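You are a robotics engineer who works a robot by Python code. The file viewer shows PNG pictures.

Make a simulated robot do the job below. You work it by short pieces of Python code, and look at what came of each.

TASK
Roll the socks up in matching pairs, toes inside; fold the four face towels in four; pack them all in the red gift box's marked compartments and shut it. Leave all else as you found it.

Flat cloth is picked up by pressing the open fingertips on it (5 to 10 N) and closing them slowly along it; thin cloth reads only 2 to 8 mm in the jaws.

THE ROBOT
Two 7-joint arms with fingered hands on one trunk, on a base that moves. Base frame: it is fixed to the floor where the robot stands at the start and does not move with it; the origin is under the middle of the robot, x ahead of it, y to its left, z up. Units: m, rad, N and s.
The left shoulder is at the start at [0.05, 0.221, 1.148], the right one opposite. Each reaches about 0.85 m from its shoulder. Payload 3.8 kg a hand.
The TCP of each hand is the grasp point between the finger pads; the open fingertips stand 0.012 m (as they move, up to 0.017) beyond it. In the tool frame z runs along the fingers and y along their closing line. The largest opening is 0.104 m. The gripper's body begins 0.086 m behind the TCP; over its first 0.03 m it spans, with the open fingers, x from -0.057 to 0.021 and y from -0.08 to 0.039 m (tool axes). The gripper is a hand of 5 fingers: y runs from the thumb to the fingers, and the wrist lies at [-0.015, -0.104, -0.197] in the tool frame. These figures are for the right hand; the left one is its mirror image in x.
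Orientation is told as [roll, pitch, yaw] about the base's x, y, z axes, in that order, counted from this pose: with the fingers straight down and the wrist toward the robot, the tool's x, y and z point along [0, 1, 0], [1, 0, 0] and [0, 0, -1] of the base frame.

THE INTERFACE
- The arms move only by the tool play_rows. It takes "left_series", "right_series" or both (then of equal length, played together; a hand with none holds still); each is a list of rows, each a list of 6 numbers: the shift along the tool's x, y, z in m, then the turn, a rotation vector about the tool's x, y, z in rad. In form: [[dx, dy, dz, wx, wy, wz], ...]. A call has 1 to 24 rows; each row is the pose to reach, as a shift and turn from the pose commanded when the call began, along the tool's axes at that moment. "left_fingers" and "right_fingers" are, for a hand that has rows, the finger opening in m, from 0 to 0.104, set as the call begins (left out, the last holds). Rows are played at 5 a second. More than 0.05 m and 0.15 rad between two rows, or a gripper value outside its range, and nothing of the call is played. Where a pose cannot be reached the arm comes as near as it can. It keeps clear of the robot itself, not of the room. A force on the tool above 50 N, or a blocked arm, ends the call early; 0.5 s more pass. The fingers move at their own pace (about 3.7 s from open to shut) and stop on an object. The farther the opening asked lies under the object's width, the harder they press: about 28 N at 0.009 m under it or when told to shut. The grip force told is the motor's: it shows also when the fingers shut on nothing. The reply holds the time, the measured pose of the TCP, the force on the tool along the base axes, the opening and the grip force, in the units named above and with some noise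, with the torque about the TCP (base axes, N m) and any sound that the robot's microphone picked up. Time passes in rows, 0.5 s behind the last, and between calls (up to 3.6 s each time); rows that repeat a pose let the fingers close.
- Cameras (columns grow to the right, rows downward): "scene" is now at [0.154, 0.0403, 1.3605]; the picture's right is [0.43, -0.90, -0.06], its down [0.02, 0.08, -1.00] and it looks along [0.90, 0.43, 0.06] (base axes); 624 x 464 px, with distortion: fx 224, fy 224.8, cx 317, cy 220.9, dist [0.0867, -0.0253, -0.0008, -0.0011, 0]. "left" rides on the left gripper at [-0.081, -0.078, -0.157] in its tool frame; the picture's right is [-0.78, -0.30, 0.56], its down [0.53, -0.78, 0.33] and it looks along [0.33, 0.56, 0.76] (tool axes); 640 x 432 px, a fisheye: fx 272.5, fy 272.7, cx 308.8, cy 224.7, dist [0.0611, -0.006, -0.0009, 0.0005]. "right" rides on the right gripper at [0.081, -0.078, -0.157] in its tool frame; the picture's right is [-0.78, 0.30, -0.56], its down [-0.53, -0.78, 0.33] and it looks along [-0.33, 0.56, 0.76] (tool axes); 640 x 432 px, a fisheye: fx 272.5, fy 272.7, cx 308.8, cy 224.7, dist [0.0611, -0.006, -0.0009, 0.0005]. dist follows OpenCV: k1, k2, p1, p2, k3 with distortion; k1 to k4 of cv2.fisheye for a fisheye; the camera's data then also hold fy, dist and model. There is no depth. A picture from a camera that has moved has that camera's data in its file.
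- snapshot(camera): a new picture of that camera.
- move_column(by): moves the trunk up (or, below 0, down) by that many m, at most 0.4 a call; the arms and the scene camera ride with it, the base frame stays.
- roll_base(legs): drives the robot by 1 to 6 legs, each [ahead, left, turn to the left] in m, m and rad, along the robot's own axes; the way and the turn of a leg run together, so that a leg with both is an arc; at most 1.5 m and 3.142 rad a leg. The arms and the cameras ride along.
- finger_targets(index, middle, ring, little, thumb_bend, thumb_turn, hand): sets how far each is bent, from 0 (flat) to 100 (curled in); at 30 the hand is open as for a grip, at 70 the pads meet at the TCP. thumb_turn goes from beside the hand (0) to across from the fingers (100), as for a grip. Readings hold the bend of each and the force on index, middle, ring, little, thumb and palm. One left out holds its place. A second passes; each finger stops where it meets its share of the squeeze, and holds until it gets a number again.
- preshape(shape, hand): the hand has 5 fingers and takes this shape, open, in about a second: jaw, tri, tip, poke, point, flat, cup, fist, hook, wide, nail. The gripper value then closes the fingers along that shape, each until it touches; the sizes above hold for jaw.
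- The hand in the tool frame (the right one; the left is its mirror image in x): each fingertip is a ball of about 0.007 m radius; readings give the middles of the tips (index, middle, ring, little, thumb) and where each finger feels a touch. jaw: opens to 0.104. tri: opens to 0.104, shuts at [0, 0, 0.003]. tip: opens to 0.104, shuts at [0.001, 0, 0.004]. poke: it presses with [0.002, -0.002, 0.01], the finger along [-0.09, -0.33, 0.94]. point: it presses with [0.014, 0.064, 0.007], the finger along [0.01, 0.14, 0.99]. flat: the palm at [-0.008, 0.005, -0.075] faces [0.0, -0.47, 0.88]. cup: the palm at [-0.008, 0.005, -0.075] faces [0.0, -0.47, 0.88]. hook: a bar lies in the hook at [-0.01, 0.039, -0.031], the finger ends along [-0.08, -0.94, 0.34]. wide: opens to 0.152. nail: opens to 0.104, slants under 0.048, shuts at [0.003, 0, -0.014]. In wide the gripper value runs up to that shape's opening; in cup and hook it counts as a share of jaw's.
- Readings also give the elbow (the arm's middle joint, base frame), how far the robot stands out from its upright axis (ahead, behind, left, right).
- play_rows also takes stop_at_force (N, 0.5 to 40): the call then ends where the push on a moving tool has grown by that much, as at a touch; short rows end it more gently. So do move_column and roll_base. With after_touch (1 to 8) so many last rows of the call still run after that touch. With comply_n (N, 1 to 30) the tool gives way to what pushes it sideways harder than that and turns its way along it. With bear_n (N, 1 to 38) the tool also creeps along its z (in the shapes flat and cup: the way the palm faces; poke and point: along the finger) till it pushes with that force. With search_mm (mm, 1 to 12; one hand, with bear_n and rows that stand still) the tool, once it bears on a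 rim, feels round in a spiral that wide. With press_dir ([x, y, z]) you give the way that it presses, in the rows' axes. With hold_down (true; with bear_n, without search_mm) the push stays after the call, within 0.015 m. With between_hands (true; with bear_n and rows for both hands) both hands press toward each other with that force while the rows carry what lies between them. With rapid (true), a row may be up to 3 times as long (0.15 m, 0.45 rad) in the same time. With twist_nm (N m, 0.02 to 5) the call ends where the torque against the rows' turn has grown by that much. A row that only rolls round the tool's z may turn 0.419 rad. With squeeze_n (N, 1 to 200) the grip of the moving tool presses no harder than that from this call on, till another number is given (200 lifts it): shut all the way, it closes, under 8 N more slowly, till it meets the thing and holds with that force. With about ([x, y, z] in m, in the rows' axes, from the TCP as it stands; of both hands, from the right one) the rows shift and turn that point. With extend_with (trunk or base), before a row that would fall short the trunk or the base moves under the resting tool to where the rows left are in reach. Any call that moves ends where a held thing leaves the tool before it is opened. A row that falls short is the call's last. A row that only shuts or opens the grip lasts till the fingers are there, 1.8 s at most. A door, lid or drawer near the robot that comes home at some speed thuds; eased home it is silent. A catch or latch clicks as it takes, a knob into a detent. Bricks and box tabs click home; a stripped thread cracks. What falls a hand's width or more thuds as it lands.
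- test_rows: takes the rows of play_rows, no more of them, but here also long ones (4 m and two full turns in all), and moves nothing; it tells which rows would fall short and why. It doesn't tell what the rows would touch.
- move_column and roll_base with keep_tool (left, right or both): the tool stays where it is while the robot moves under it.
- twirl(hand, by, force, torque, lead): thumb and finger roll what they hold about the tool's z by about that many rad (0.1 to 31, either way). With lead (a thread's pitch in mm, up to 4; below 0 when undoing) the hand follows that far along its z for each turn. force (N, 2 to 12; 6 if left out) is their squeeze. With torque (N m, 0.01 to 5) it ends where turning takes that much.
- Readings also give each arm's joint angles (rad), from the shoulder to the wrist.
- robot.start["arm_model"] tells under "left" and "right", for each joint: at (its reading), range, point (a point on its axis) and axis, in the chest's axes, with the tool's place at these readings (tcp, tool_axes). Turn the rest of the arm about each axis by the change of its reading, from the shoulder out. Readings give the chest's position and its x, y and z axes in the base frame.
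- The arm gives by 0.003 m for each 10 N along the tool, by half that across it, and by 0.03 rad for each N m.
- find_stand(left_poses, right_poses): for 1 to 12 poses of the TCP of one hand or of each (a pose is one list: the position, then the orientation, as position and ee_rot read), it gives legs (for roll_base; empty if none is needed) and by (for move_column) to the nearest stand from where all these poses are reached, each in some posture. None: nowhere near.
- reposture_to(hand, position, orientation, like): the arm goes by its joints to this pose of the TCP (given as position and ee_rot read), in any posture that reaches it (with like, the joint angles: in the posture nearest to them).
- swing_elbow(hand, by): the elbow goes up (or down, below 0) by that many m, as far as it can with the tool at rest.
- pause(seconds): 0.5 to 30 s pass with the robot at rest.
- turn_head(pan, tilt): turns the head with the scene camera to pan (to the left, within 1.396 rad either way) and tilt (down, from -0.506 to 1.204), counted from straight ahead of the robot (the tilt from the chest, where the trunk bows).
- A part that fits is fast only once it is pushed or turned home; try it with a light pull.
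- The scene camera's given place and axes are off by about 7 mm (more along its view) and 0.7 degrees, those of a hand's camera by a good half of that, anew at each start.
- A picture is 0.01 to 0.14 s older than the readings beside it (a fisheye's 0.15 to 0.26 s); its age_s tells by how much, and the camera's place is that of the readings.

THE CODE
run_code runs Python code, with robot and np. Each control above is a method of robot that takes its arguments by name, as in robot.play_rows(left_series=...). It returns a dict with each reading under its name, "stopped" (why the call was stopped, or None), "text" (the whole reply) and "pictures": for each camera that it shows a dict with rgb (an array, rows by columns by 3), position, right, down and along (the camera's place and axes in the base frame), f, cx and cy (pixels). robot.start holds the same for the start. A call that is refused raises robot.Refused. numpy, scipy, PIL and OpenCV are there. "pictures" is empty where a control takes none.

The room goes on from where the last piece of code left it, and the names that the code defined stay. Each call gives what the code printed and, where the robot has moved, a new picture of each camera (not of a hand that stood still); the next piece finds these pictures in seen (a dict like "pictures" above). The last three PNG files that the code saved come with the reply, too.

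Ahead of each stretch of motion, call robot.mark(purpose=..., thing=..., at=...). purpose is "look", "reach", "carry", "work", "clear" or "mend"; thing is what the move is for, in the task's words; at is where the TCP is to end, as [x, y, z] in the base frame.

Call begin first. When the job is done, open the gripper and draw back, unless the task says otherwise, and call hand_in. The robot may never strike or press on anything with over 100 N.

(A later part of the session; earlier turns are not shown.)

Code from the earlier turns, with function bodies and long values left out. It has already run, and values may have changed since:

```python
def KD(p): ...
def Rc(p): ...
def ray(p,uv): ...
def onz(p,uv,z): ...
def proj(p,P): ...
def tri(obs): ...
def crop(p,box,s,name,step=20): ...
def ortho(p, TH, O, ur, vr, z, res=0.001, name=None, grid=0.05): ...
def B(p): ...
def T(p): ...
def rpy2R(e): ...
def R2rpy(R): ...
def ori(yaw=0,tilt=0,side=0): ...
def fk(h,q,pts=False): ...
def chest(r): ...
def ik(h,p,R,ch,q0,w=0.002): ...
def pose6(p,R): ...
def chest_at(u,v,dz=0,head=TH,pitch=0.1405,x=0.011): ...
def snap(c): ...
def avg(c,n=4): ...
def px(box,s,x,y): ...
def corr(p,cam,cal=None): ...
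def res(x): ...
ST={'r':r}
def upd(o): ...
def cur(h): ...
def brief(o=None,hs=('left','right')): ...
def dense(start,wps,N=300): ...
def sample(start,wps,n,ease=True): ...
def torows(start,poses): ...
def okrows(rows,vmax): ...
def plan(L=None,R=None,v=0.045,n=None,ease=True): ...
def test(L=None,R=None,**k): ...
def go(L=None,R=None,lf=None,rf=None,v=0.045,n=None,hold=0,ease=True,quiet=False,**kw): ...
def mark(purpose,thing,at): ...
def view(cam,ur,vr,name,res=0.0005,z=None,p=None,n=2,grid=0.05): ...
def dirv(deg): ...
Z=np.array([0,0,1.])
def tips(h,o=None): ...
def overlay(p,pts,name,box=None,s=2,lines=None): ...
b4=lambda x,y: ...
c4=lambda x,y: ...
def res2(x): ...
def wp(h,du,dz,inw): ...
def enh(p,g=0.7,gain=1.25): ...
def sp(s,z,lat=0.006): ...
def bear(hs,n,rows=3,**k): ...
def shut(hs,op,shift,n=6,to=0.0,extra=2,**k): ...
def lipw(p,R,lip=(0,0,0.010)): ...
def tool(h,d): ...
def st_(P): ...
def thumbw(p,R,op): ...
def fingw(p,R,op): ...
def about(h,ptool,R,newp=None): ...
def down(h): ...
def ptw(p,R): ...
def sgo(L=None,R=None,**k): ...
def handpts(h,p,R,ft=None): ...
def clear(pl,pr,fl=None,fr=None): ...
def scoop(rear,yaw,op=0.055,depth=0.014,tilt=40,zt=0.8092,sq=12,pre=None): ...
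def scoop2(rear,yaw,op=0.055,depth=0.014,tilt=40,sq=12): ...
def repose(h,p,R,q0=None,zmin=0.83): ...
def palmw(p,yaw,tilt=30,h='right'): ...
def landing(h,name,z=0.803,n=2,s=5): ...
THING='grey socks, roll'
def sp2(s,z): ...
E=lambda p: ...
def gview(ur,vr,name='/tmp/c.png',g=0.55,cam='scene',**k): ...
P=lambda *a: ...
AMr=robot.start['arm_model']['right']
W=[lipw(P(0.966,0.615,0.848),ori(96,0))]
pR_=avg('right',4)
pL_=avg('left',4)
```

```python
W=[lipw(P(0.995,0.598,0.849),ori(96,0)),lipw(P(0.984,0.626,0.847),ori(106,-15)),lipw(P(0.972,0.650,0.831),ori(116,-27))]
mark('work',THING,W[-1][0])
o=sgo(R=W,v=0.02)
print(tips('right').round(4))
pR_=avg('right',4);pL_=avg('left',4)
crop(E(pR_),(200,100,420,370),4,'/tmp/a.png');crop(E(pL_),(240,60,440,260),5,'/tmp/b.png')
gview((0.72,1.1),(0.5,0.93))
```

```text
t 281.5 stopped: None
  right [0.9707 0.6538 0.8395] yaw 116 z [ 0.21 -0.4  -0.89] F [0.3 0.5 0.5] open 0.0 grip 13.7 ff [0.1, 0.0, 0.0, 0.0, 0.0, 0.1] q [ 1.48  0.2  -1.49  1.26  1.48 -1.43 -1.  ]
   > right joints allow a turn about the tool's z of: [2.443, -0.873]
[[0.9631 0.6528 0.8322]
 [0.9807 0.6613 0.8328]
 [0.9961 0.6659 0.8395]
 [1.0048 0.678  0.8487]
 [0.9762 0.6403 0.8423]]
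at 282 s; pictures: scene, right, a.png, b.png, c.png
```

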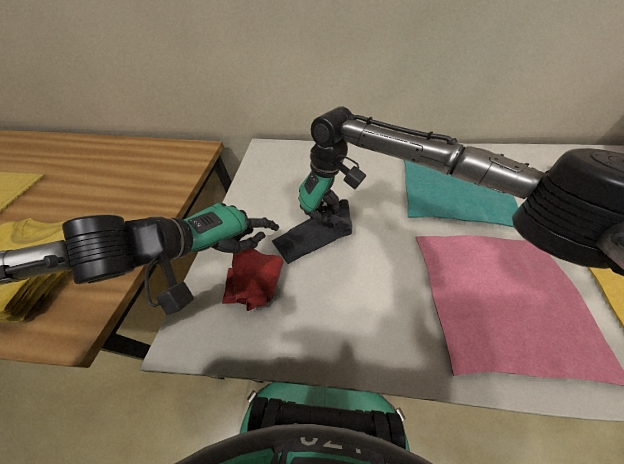

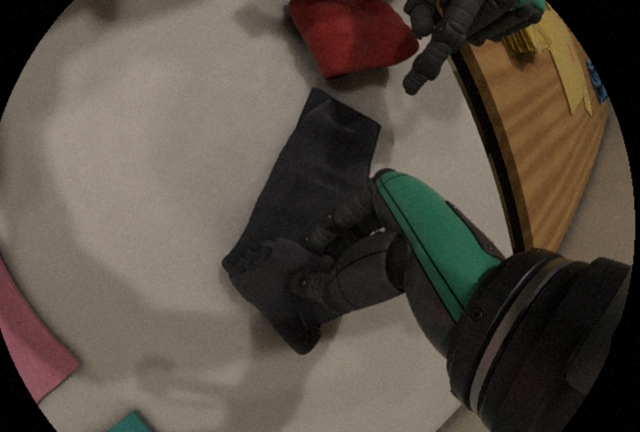

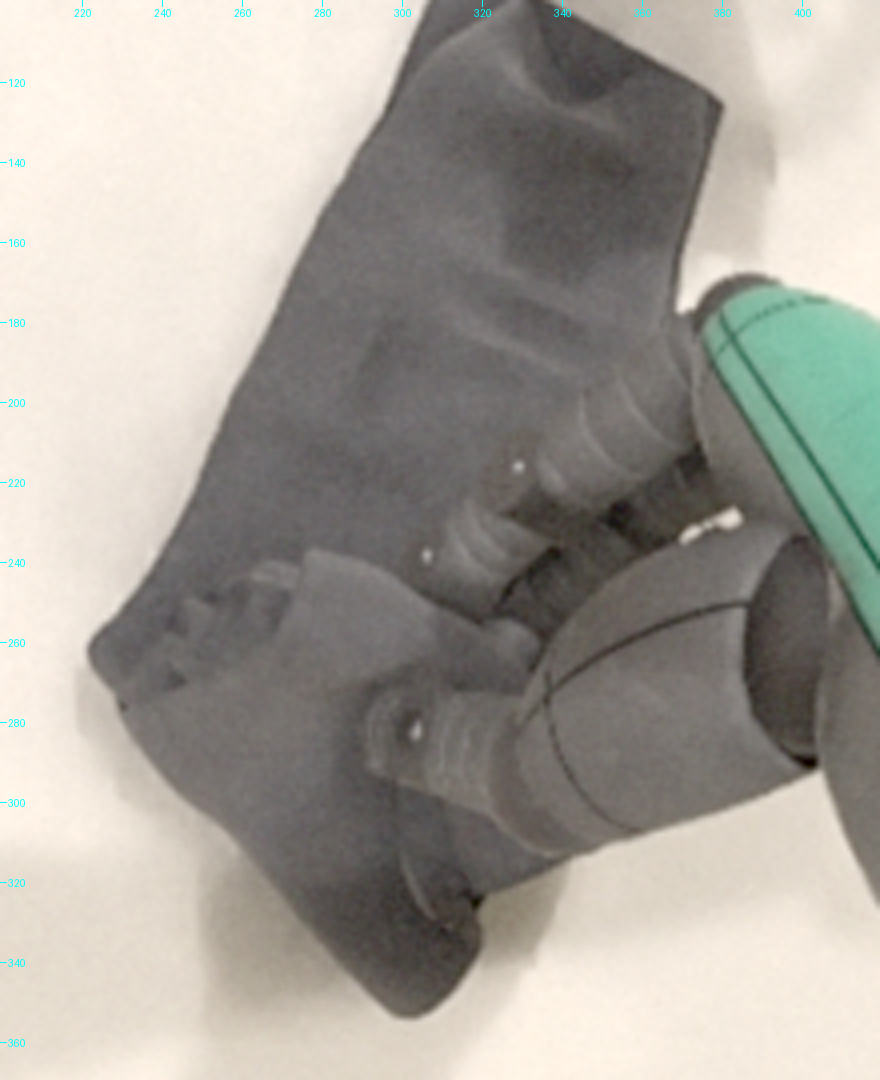

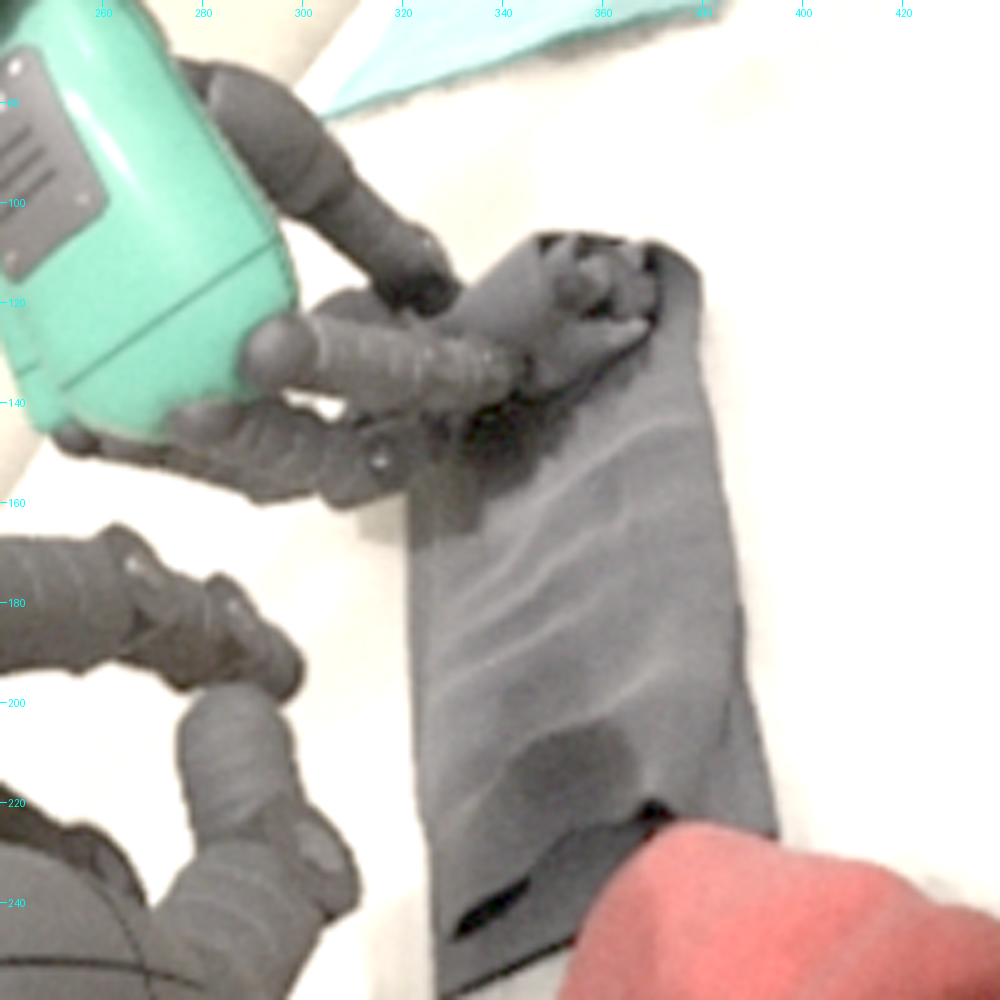

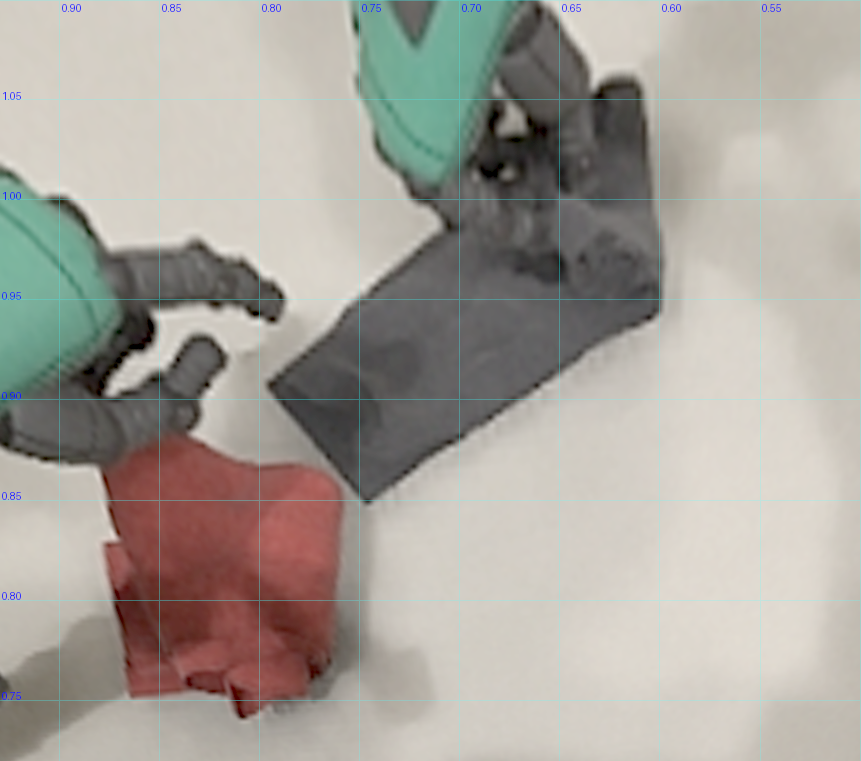

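```python
print(np.round(AMr['range'],2).tolist())
ch=chest(ST['r']);qR=np.array(ST['r']['right_joint angles']);qL=np.array(ST['r']['left_joint angles'])
for y in (116,124):
    Dk=dirv(y);Rk=ori(y,40);rear=P(0.985,0.607,0)
    for pp in [lipw(P(0.966,0.658,0.83),ori(y,-25)),thumbw(rear-Dk*0.02+Z*0.809,Rk,0.075),lipw(P(0.925,0.71,0.83),ori(y,-27)),thumbw(P(0.94,0.67,0.809),Rk,0.075),lipw(P(0.88,0.77,0.83),ori(y,-27))]:
        q,e=ik('right',B(pp[0]),pp[1],ch,qR);print(y,round(e,4),q.round(2))
Wr=lipw(P(0.966,0.658,0.83),ori(122,-23))
for ly,lt,ls in [(-30,14,5),(-15,14,5),(0,14,5),(10,14,5),(0,20,15)]:
    Rl=ori(ly,lt,ls);pin=P(0.955,0.626,0)
    c=[clear(ptw(pin+Z*z,Rl),Wr)[0] for z in (0.86,0.84,0.82)]
    es=[ik('left',B(ptw(pin+Z*z,Rl)[0]),Rl,ch,qL) for z in (0.865,0.82)]
    print(ly,lt,ls,c,[round(e,4) for q,e in es],es[0][0].round(2))
```

```text
[[-1.15, 2.97], [-0.4, 2.57], [-2.57, 2.57], [0.03, 2.51], [-2.86, 2.86], [-2.01, 2.01], [-3.0, 3.0]]
116 0.0 [ 1.47  0.2  -1.48  1.26  1.51 -1.42 -1.  ]
116 0.0002 [ 1.19  0.15 -0.9   0.45  2.13 -1.76 -1.86]
116 0.0 [ 1.47  0.09 -1.51  1.31  1.46 -1.42 -0.83]
116 0.0 [ 1.    0.24 -0.93  0.97  2.13 -1.48 -1.64]
116 0.0 [ 1.46 -0.05 -1.53  1.3   1.43 -1.42 -0.7 ]
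124 0.0 [ 1.47  0.19 -1.48  1.25  1.52 -1.45 -1.14]
124 0.0114 [ 1.29  0.03 -0.93  0.2   2.07 -1.89 -2.  ]
124 0.0 [ 1.47  0.09 -1.52  1.31  1.47 -1.44 -0.97]
124 0.0001 [ 1.08  0.14 -0.96  0.77  2.13 -1.65 -1.73]
124 0.0 [ 1.46 -0.06 -1.54  1.29  1.45 -1.43 -0.83]
-30 14 5 [np.float64(-0.021), np.float64(-0.023), np.float64(-0.021)] [np.float64(0.0), np.float64(0.0)] [ 1.    0.82 -1.32  2.25  0.26 -1.13  0.97]
-15 14 5 [np.float64(-0.013), np.float64(-0.014), np.float64(-0.013)] [np.float64(0.0001), np.float64(0.0001)] [ 0.96  0.65 -1.34  2.24  0.1  -1.47  1.18]
0 14 5 [np.float64(0.004), np.float64(0.003), np.float64(0.005)] [np.float64(0.0001), np.float64(0.0001)] [ 0.96  0.44 -1.37  2.14 -0.   -1.77  1.34]
10 14 5 [np.float64(0.006), np.float64(0.006), np.float64(0.012)] [np.float64(0.0001), np.float64(0.0001)] [ 0.96  0.31 -1.38  2.04 -0.03 -1.93  1.45]
0 20 15 [np.float64(0.005), np.float64(0.006), np.float64(0.013)] [np.float64(0.0001), np.float64(0.0001)] [ 0.94  0.33 -1.45  2.05 -0.2  -1.91  1.27]
at 282 s; pictures: none, as the robot has not moved
```

```python
W=[lipw(P(0.958,0.628,0.839),ori(110,-20)),lipw(P(0.905,0.565,0.838),ori(91,-16))]
mark('work',THING,W[-1][0])
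o=sgo(R=W,v=0.02)
print(tips('right').round(4))
pR_=avg('right',4);pL_=avg('left',4)
crop(E(pR_),(200,100,420,370),4,'/tmp/a.png');crop(E(pL_),(280,40,480,260),4,'/tmp/b.png')
gview((0.72,1.1),(0.45,0.9))
```

```text
t 283.7 stopped: None
  right [0.9038 0.5683 0.8477] yaw 91 z [-0.   -0.28 -0.96] F [0.4 0.4 0.2] open 0.0 grip 14.1 ff [0.1, 0.0, 0.1, 0.0, 0.0, 0.0] q [ 1.37  0.72 -1.4   1.81  1.5  -1.26 -0.55]
   > right joints allow a turn about the tool's z of: [3.142, -2.618]
[[0.8964 0.5721 0.8411]
 [0.9159 0.5721 0.8414]
 [0.9319 0.5685 0.8473]
 [0.9451 0.5738 0.8575]
 [0.9035 0.554  0.8481]]
at 284 s; pictures: scene, right, a.png, b.png, c.png
```

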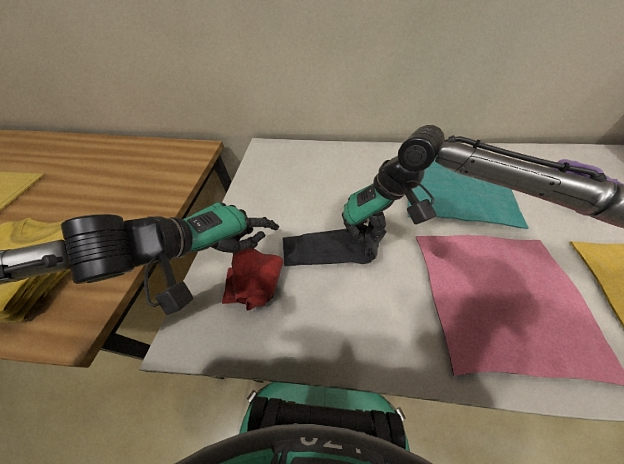

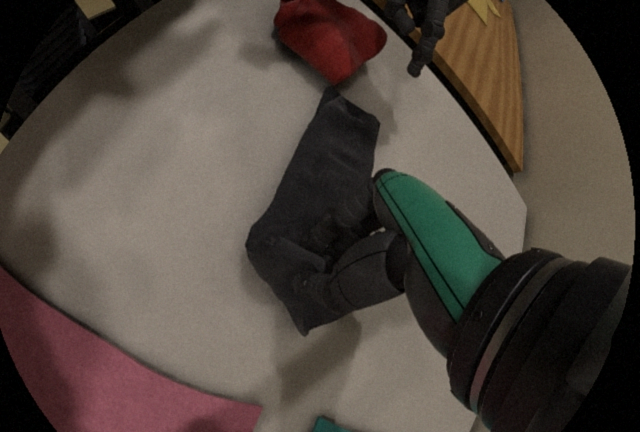

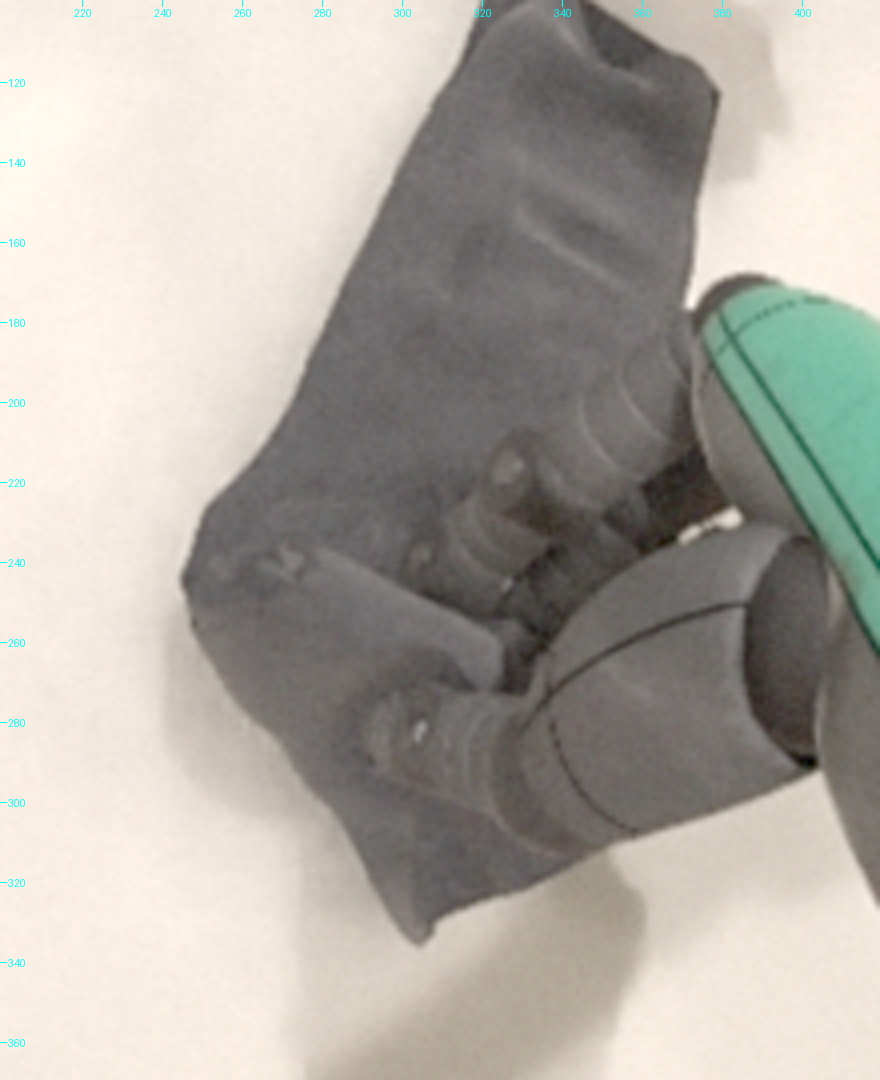

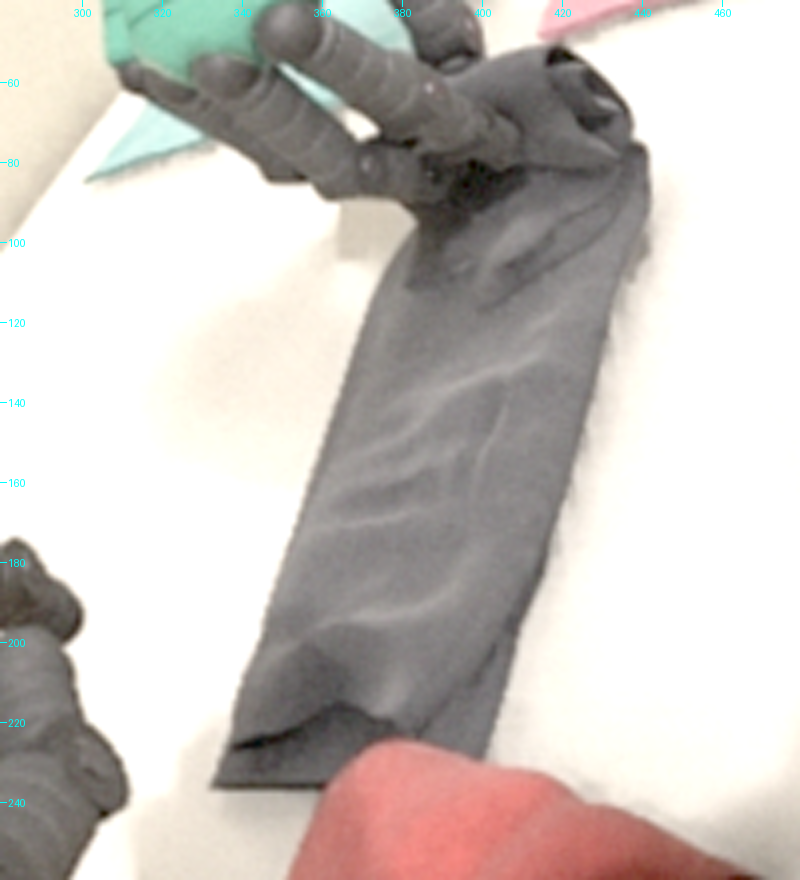

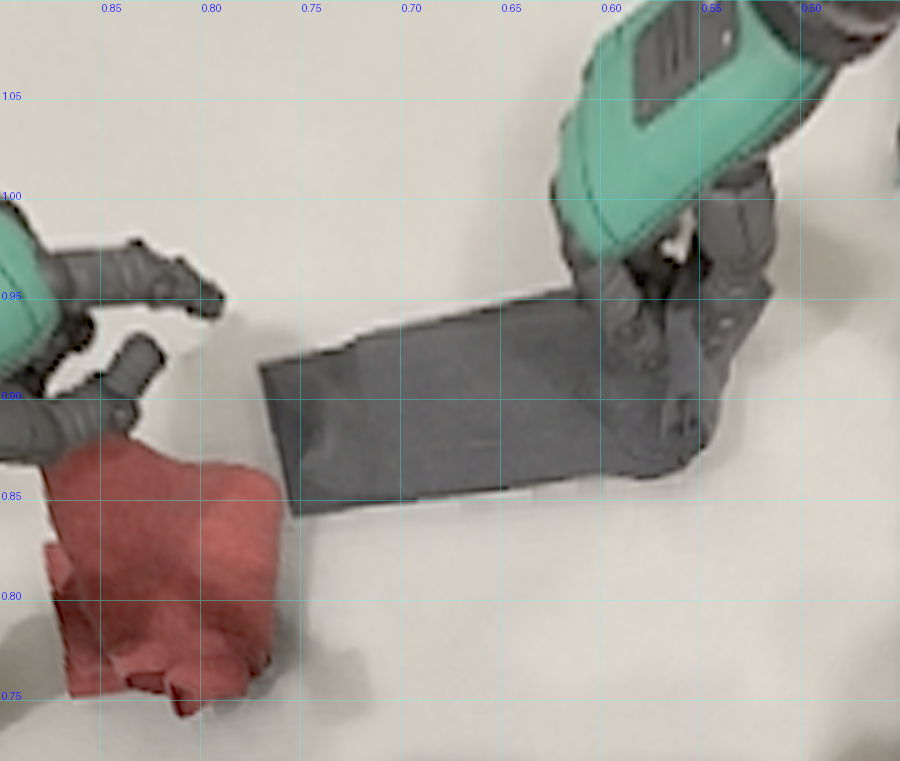

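```python
W=[lipw(P(0.901,0.592,0.84),ori(98,-22)),lipw(P(0.897,0.612,0.829),ori(103,-25))]
ch=chest(ST['r']);qL=np.array(ST['r']['left_joint angles'])
for ly,lt,ls in [(-30,14,5),(-20,14,5),(-15,14,5),(-15,20,5),(-25,22,15)]:
    Rl=ori(ly,lt,ls);pin=P(0.876,0.586,0)
    c=[clear(ptw(pin+Z*z,Rl),W[-1])[0] for z in (0.86,0.84,0.82)]
    es=[ik('left',B(ptw(pin+Z*z,Rl)[0]),Rl,ch,qL) for z in (0.865,0.82)]
    print(ly,lt,ls,c,[round(e,4) for q,e in es],es[0][0].round(2))
mark('work',THING,W[-1][0])
o=sgo(R=W,v=0.02)
pR_=avg('right',4);pL_=avg('left',4)
crop(E(pR_),(200,100,420,370),4,'/tmp/a.png');crop(E(pL_),(280,40,480,260),4,'/tmp/b.png')
gview((0.72,1.1),(0.45,0.9))
```

```text
-30 14 5 [np.float64(-0.009), np.float64(-0.009), np.float64(-0.008)] [np.float64(0.0001), np.float64(0.0001)] [ 0.89  0.69 -1.39  2.4   0.06 -1.38  1.05]
-20 14 5 [np.float64(0.003), np.float64(0.002), np.float64(0.003)] [np.float64(0.0001), np.float64(0.0001)] [ 0.86  0.56 -1.42  2.37 -0.05 -1.61  1.16]
-15 14 5 [np.float64(0.006), np.float64(0.007), np.float64(0.008)] [np.float64(0.0001), np.float64(0.0001)] [ 0.85  0.48 -1.43  2.34 -0.1  -1.71  1.21]
-15 20 5 [np.float64(0.006), np.float64(0.006), np.float64(0.012)] [np.float64(0.0001), np.float64(0.0001)] [ 0.75  0.5  -1.44  2.34 -0.3  -1.64  1.2 ]
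-25 22 15 [np.float64(0.006), np.float64(0.006), np.float64(0.007)] [np.float64(0.0001), np.float64(0.0001)] [ 0.76  0.54 -1.48  2.34 -0.36 -1.59  1.04]
t 284.9 stopped: None
  right [0.8968 0.6165 0.8387] yaw 103 z [ 0.1  -0.41 -0.9 ] F [0.6 0.3 0.6] open 0.0 grip 14.2 ff [0.0, 0.0, 0.1, 0.1, 0.0, 0.1] q [ 1.42  0.47 -1.48  1.7   1.43 -1.4  -0.61]
   > right joints allow a turn about the tool's z of: [1.92, -2.443]
at 285 s; pictures: scene, right, a.png, b.png, c.png
```

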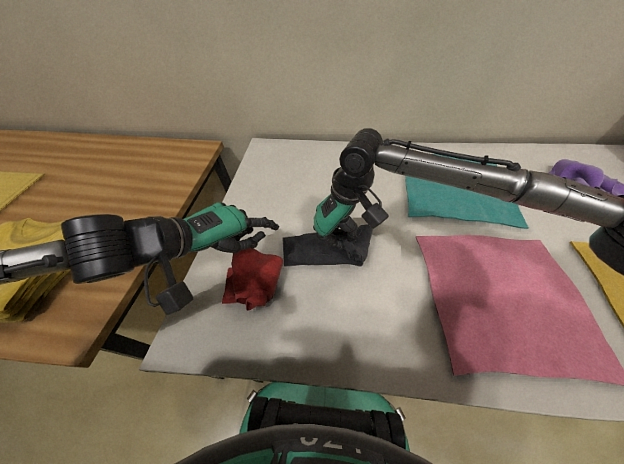

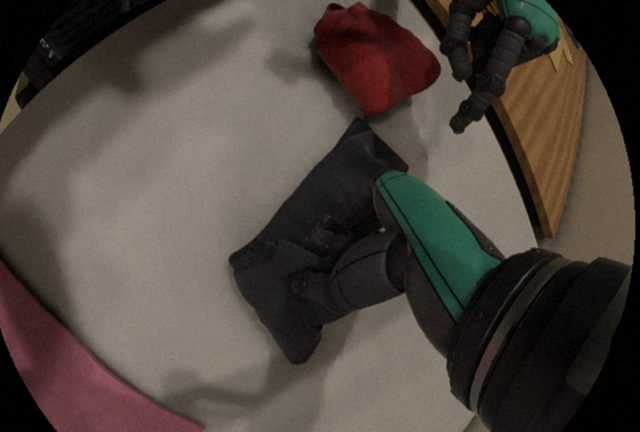

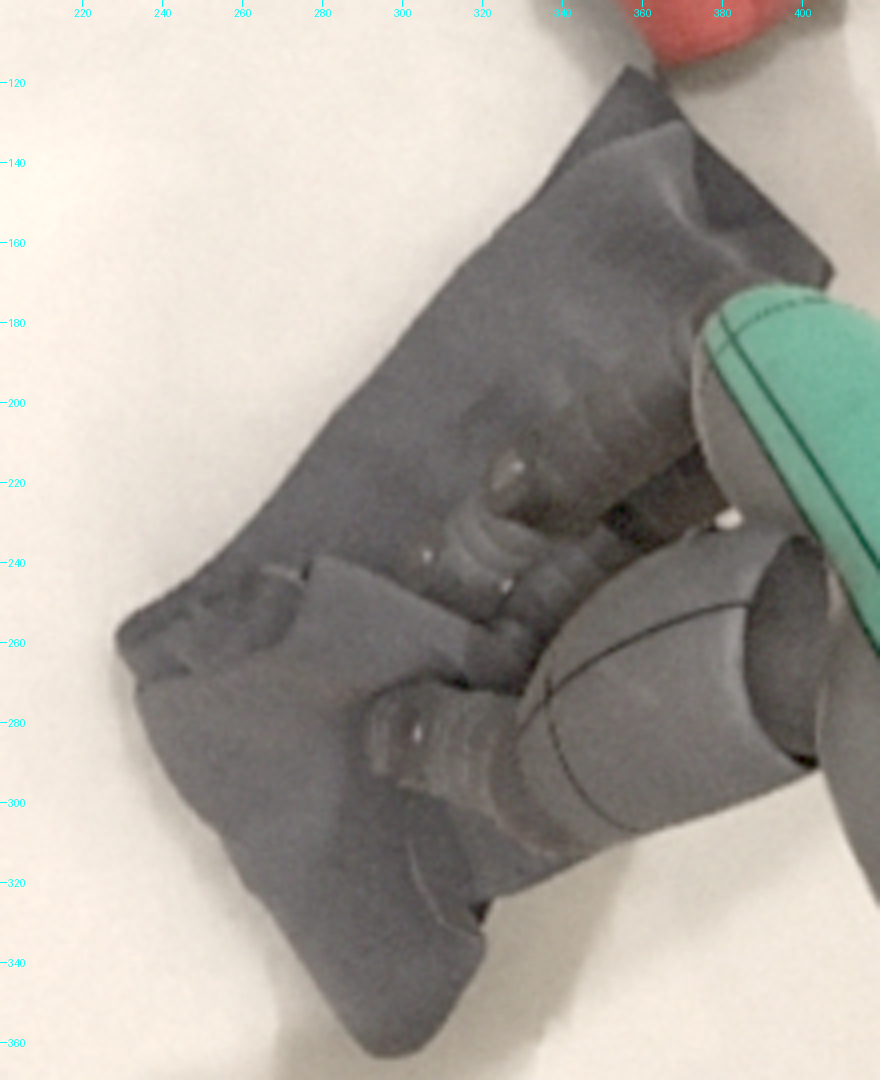

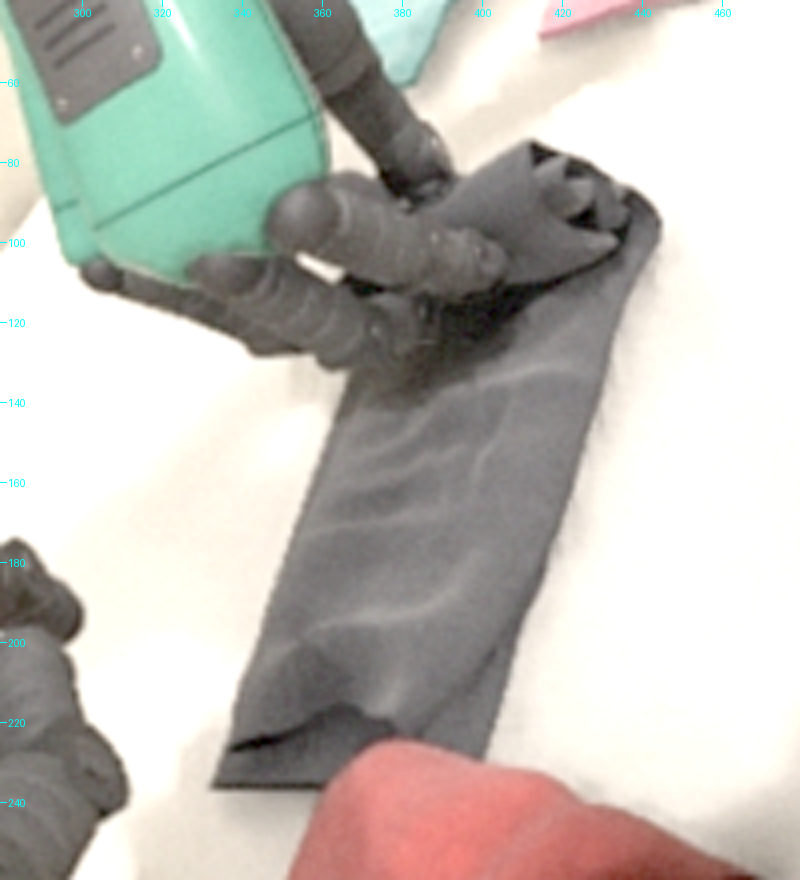

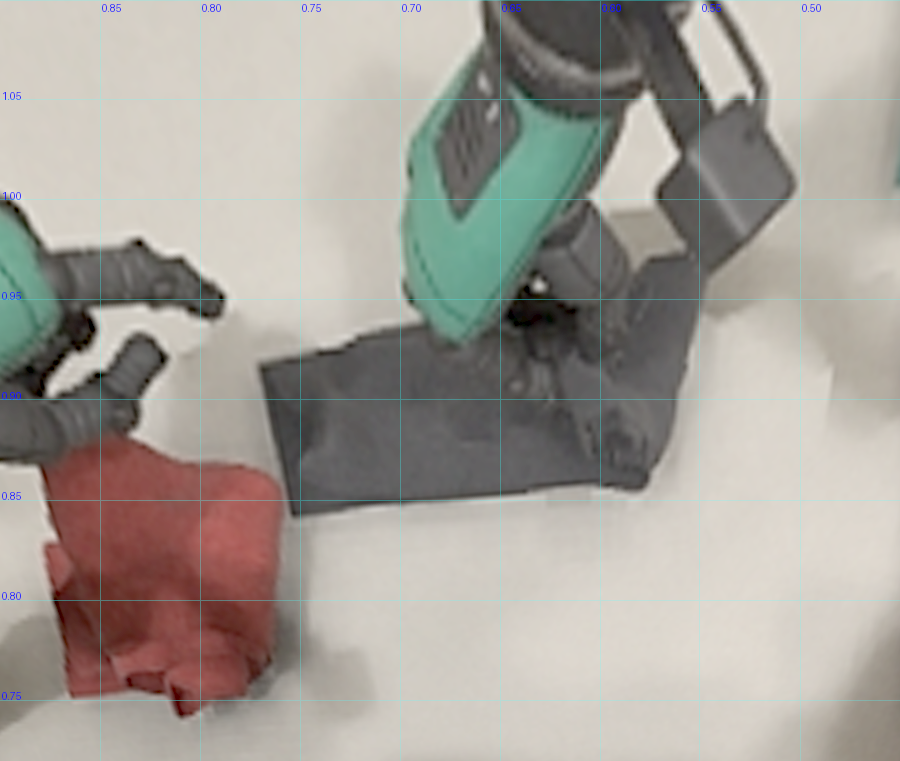

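```python
a=corr(pR_,'right');b=corr(pL_,'left')
for u1,u2 in [((270,261),(412,76)),((229,258),(444,96)),((297,362),(362,84))]:
    r_=tri([(a,u1),(b,u2)]);print(u1,u2,T(r_[0]).round(4),r_[1:])
RL=ori(-15,20,5);pin=P(0.879,0.588,0)
WL=[ptw(P(0.855,0.68,0.878),ori(-38,20,5)),ptw(P(0.853,0.605,0.87),ori(-20,20,5)),ptw(pin+Z*0.86,RL)]
ps=sample(cur('left'),WL,16,True)
print([float(clear(p_,cur('right'))[0]) for p_ in ps])
print([round(float((lambda A,r_:(A[:,2]-r_)[(A[:,0]<0.885)&(A[:,1]>0.745)].min(initial=2))(*handpts('left',*p_))),3) for p_ in ps])
print(test(L=WL)['text'][:300])
```

```text
(270, 261) (412, 76) [0.8687 0.5975 0.8489] ([0.0011, 0.0011],)
(229, 258) (444, 96) [0.8572 0.5793 0.8018] ([0.0005, 0.0005],)
(297, 362) (362, 84) [0.9615 0.5601 0.8308] ([0.0106, 0.0106],)
[0.065, 0.055, 0.042, 0.03, 0.017, 0.008, 0.003, 0.0, 0.003, 0.01, 0.015, 0.015, 0.016, 0.014, 0.005, 0.002]
[0.884, 0.873, 0.886, 0.889, 0.897, 0.896, 0.894, 0.901, 0.931, 0.951, 2.0, 2.0, 2.0, 2.0, 2.0, 2.0]
8 rows: left hand would fall short: row 1, 2, 3, 4, 5, 6, 7, 8 (row 1: joint 4 at its end (1 is at the shoulder); short by 0.011 m and 0.017 rad; another posture of the arm reaches the last pose; with extend_with the robot looks for a place from which the rows are in reach)
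left fingertips at the last pose, as now bent (base frame): [[0.407, 0.975, 0.859], [0.32, 0.966, 0.891], [0.31, 0.977, 0.896], [0.305, 0.989, 0.901], [0.371, 0.957, 0.873]]
left hand would fall short: row 1, 2, 3, 4, 5, 6, 7, 8 (row 1: joint 4 at its end (1 is at the shoulder); short by 0.011 m and 0.017 rad; another posture of the arm reaches the last pose; with extend_with the robot looks for a place from which the rows are in reach)
left fingertips at the last pose,
at 285 s; pictures: scene
```

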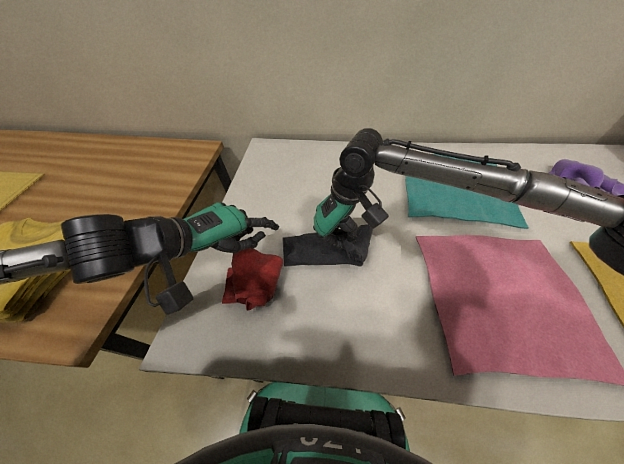

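```python
mark('reach',THING,ptw(pin+Z*0.86,RL)[0])
o=upd(robot.roll_base(legs=[[-0.07,0,0]],keep_tool='right'));brief(o)
print([l for l in o['text'].split('\n') if l.startswith('robot x')])
pin=P(0.876,0.589,0)
WL=[ptw(P(0.82,0.68,0.88),ori(-36,18,5)),ptw(P(0.84,0.605,0.875),ori(-18,20,5)),ptw(pin+Z*0.864,RL)]
ps=sample(cur('left'),WL,16,True)
print([float(clear(p_,cur('right'))[0]) for p_ in ps])
print(test(L=WL)['text'][:300])
```

```text
t 287.4 stopped: None
  left [0.7794 0.8214 0.8713] yaw -40 z [ 0.24 -0.08 -0.97] F [-0.1  0.1 -0.2] open 0.0 grip 0.1 ff [0.1, 0.1, 0.1, 0.0, 0.1, 0.0] q [ 0.96  1.6  -1.28  2.51  0.59 -0.51  0.67]
  right [0.8969 0.616  0.8388] yaw 103 z [ 0.1  -0.41 -0.91] F [0.4 0.2 0.7] open 0.0 grip 14.4 ff [0.0, 0.0, 0.0, 0.0, 0.0, 0.0] q [ 1.45  0.35 -1.46  1.38  1.48 -1.4  -0.82]
['robot x, y, heading: [-0.0264, 0.7549, 0.575]']
[0.085, 0.074, 0.061, 0.05, 0.041, 0.035, 0.031, 0.03, 0.03, 0.032, 0.033, 0.031, 0.03, 0.02, 0.008, 0.004]
8 rows: left hand would fall short: row 2, 3, 4, 5 (row 2: joint 4 at its end (1 is at the shoulder); short by 0.031 m and 0.035 rad; another posture of the arm reaches the last pose; with extend_with the robot looks for a place from which the rows are in reach)
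left fingertips at the last pose, as now bent (base frame): [[0.405, 0.976, 0.862], [0.318, 0.966, 0.893], [0.309, 0.977, 0.899], [0.303, 0.989, 0.904], [0.369, 0.957, 0.876]]
left hand would fall short: row 2, 3, 4, 5 (row 2: joint 4 at its end (1 is at the shoulder); short by 0.031 m and 0.035 rad; another posture of the arm reaches the last pose; with extend_with the robot looks for a place from which the rows are in reach)
left fingertips at the last pose, as now bent
at 287 s; pictures: scene, left
```

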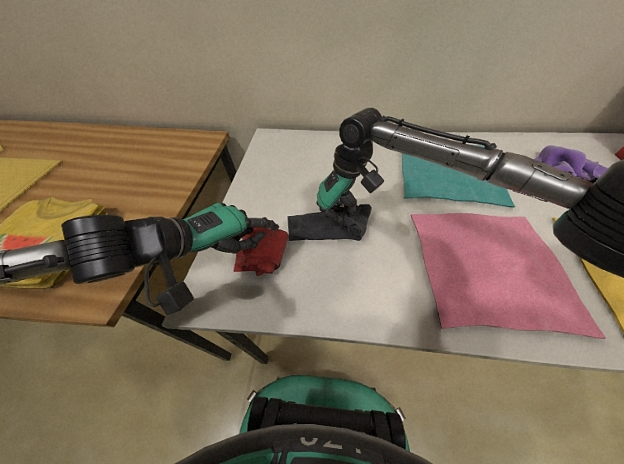

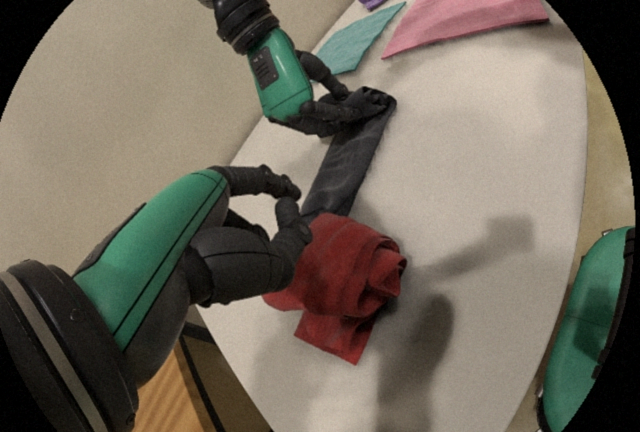

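```python
ch=chest(ST['r']);qL=np.array(ST['r']['left_joint angles'])
WL=[ptw(P(0.838,0.70,0.876),ori(-44,14,5)),ptw(P(0.85,0.612,0.87),ori(-26,17,5)),ptw(pin+Z*0.862,RL)]
ps=sample(cur('left'),WL,16,True)
cl=[float(clear(p_,cur('right'))[0]) for p_ in ps];print(cl)
print([round(float((lambda A,r_:(A[:,2]-r_)[(A[:,0]<0.885)&(A[:,1]>0.745)].min(initial=2))(*handpts('left',*p_))),3) for p_ in ps])
print([ik('left',B(p_[0]),p_[1],ch,qL)[0][3].round(2) for p_ in ps])
assert min(cl)>0.002
mark('work',THING,ptw(pin+Z*0.82,RL)[0])
o=sgo(L=WL,v=0.035,quiet=True)
o=go(L=[ptw(pin+Z*0.82,RL)],v=0.005,ease=False,stop_at_force=2.5)
print(tips('left')[0].round(4))
pR_=avg('right',4);pL_=avg('left',4)
crop(E(pR_),(200,170,420,380),5,'/tmp/a.png');crop(E(pL_),(240,90,440,260),5,'/tmp/b.png')
```

```text
[0.084, 0.072, 0.055, 0.04, 0.028, 0.018, 0.013, 0.011, 0.015, 0.013, 0.011, 0.012, 0.011, 0.011, 0.006, 0.005]
[0.874, 0.872, 0.885, 0.889, 0.897, 0.896, 0.902, 0.942, 0.955, 2.0, 2.0, 2.0, 2.0, 2.0, 2.0, 2.0]
[np.float64(2.46), np.float64(2.46), np.float64(2.45), np.float64(2.43), np.float64(2.41), np.float64(2.42), np.float64(2.42), np.float64(2.42), np.float64(2.4), np.float64(2.38), np.float64(2.36), np.float64(2.33), np.float64(2.28), np.float64(2.24), np.float64(2.2), np.float64(2.18)]
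t 292.2 stopped: None
  left [0.8223 0.6176 0.7984] yaw -15 z [ 0.36 -0.   -0.93] F [-0.2 -0.6  1.9] open 0.0 grip 0.0 ff [0.0, 0.0, 0.0, 0.0, 0.0, 0.0] q [ 0.79  0.52 -1.4   2.1  -0.24 -1.4   1.23]
   > left joints allow a turn about the tool's z of: [2.269, -1.396]
[0.8767 0.5888 0.8205]
at 292 s; pictures: scene, left, a.png, b.png
```

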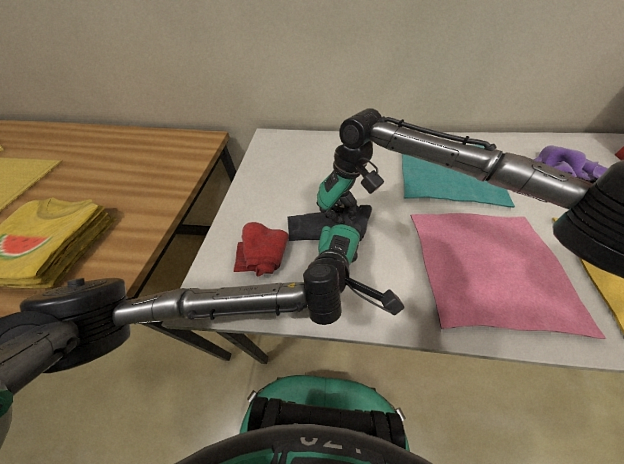

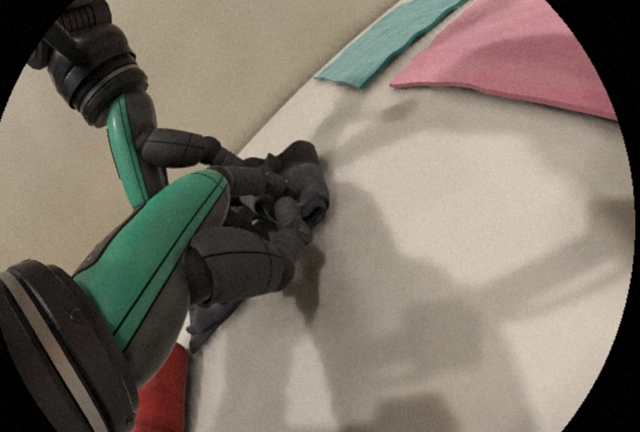

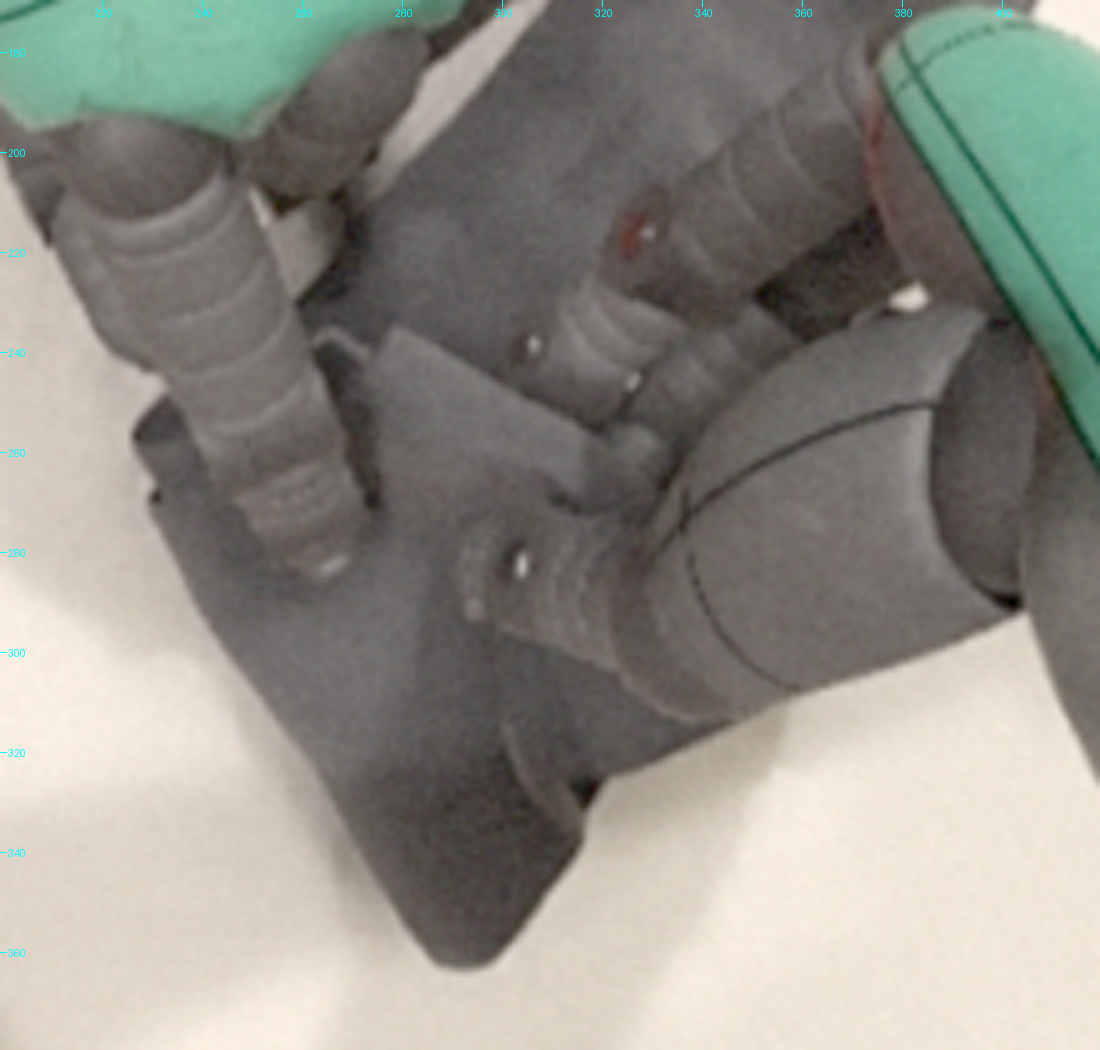

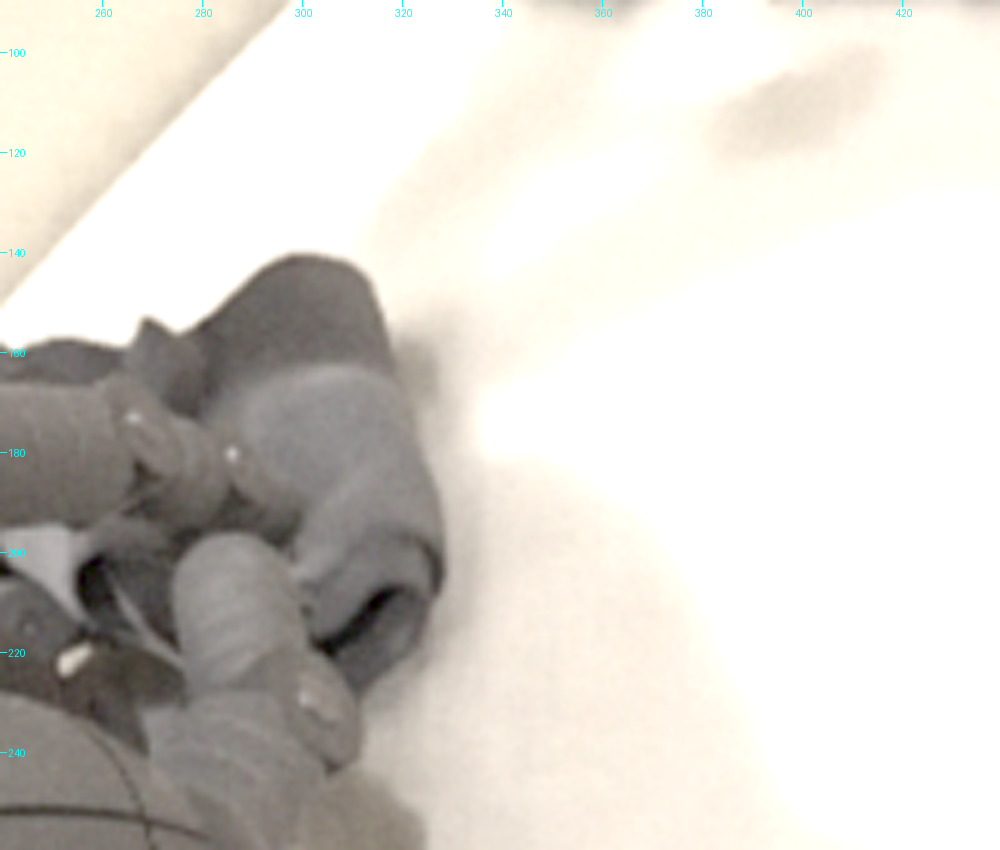

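```python
rear=P(0.912,0.561,0);yaw=98;op=0.076;Dk=dirv(yaw);Rk=ori(yaw,40)
print([clear(cur('left'),pp) for pp in [thumbw(rear-Dk*0.026+Z*0.831,Rk,op),thumbw(rear-Dk*0.015+Z*0.809,Rk,op),thumbw(rear+Dk*0.024+Z*0.809,Rk,0.006)]])
p0=cur('right')[0];pre=[(p0+Z*0.03+P(0.005,0.004,0),ori(yaw,-14)),(P(0.912,0.595,0.892),ori(yaw,14))]
print(test(R=pre+[thumbw(rear-Dk*0.019+Z*0.814,Rk,op)])['text'][:100])
mark('clear',THING,tool('right',[0,0,-0.03]))
o=go(R=[(tool('right',[0,-0.002,-0.004]),None)],rf=0.026,n=3,quiet=True)
o=scoop(rear,yaw,op,depth=0.024,pre=pre)
print(tips('right').round(4))
pR_=avg('right',4);pL_=avg('left',4)
crop(E(pR_),(200,150,420,350),5,'/tmp/a.png');crop(E(pL_),(200,90,400,260),5,'/tmp/b.png')
```

```text
[(np.float64(0.025), np.int64(3), np.int64(3)), (np.float64(0.011), np.int64(3), np.int64(3)), (np.float64(0.004), np.int64(3), np.int64(3))]
10 rows: every row is in reach
right fingertips at the last pose, as now bent (base frame): [[0.431, 0.981, 0.846], [0.446, 0.995, 0.846], [0.463, 1.0, 0.846], [0.477, 1.005, 0.857], [0.446, 0.975, 0.834]]
every row is in reach
right fingertips at the last pose, as now bent (base frame): [[0.431, 0.981, 0
t 297.0 stopped: stopped in row 3 (right hand): the force on the tool changed by as much as was asked; the commanded pose now lies on the row's line, as far along as the tool got
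  right [0.9099 0.5747 0.843 ] yaw 98 z [-0.09  0.63 -0.77] F [-0.1 -0.2  0.6] open 0.076 grip 0.0 ff [0.0, 0.0, 0.1, 0.0, 0.0, 0.1] q [ 0.95  0.55 -0.88  1.08  2.27 -1.36 -1.64]
   > right joints allow a turn about the tool's z of: [1.047, -1.396]
   > stopped in row 3 (right hand): the force on the tool changed by as much as was asked; the commanded pose now lies on the row's line, as far along as the tool got
[[0.8987 0.6111 0.8689]
 [0.9154 0.6135 0.8684]
 [0.9324 0.6133 0.8714]
 [0.948  0.6069 0.8814]
 [0.9142 0.5415 0.8112]]
at 297 s; pictures: scene, right, a.png, b.png
```

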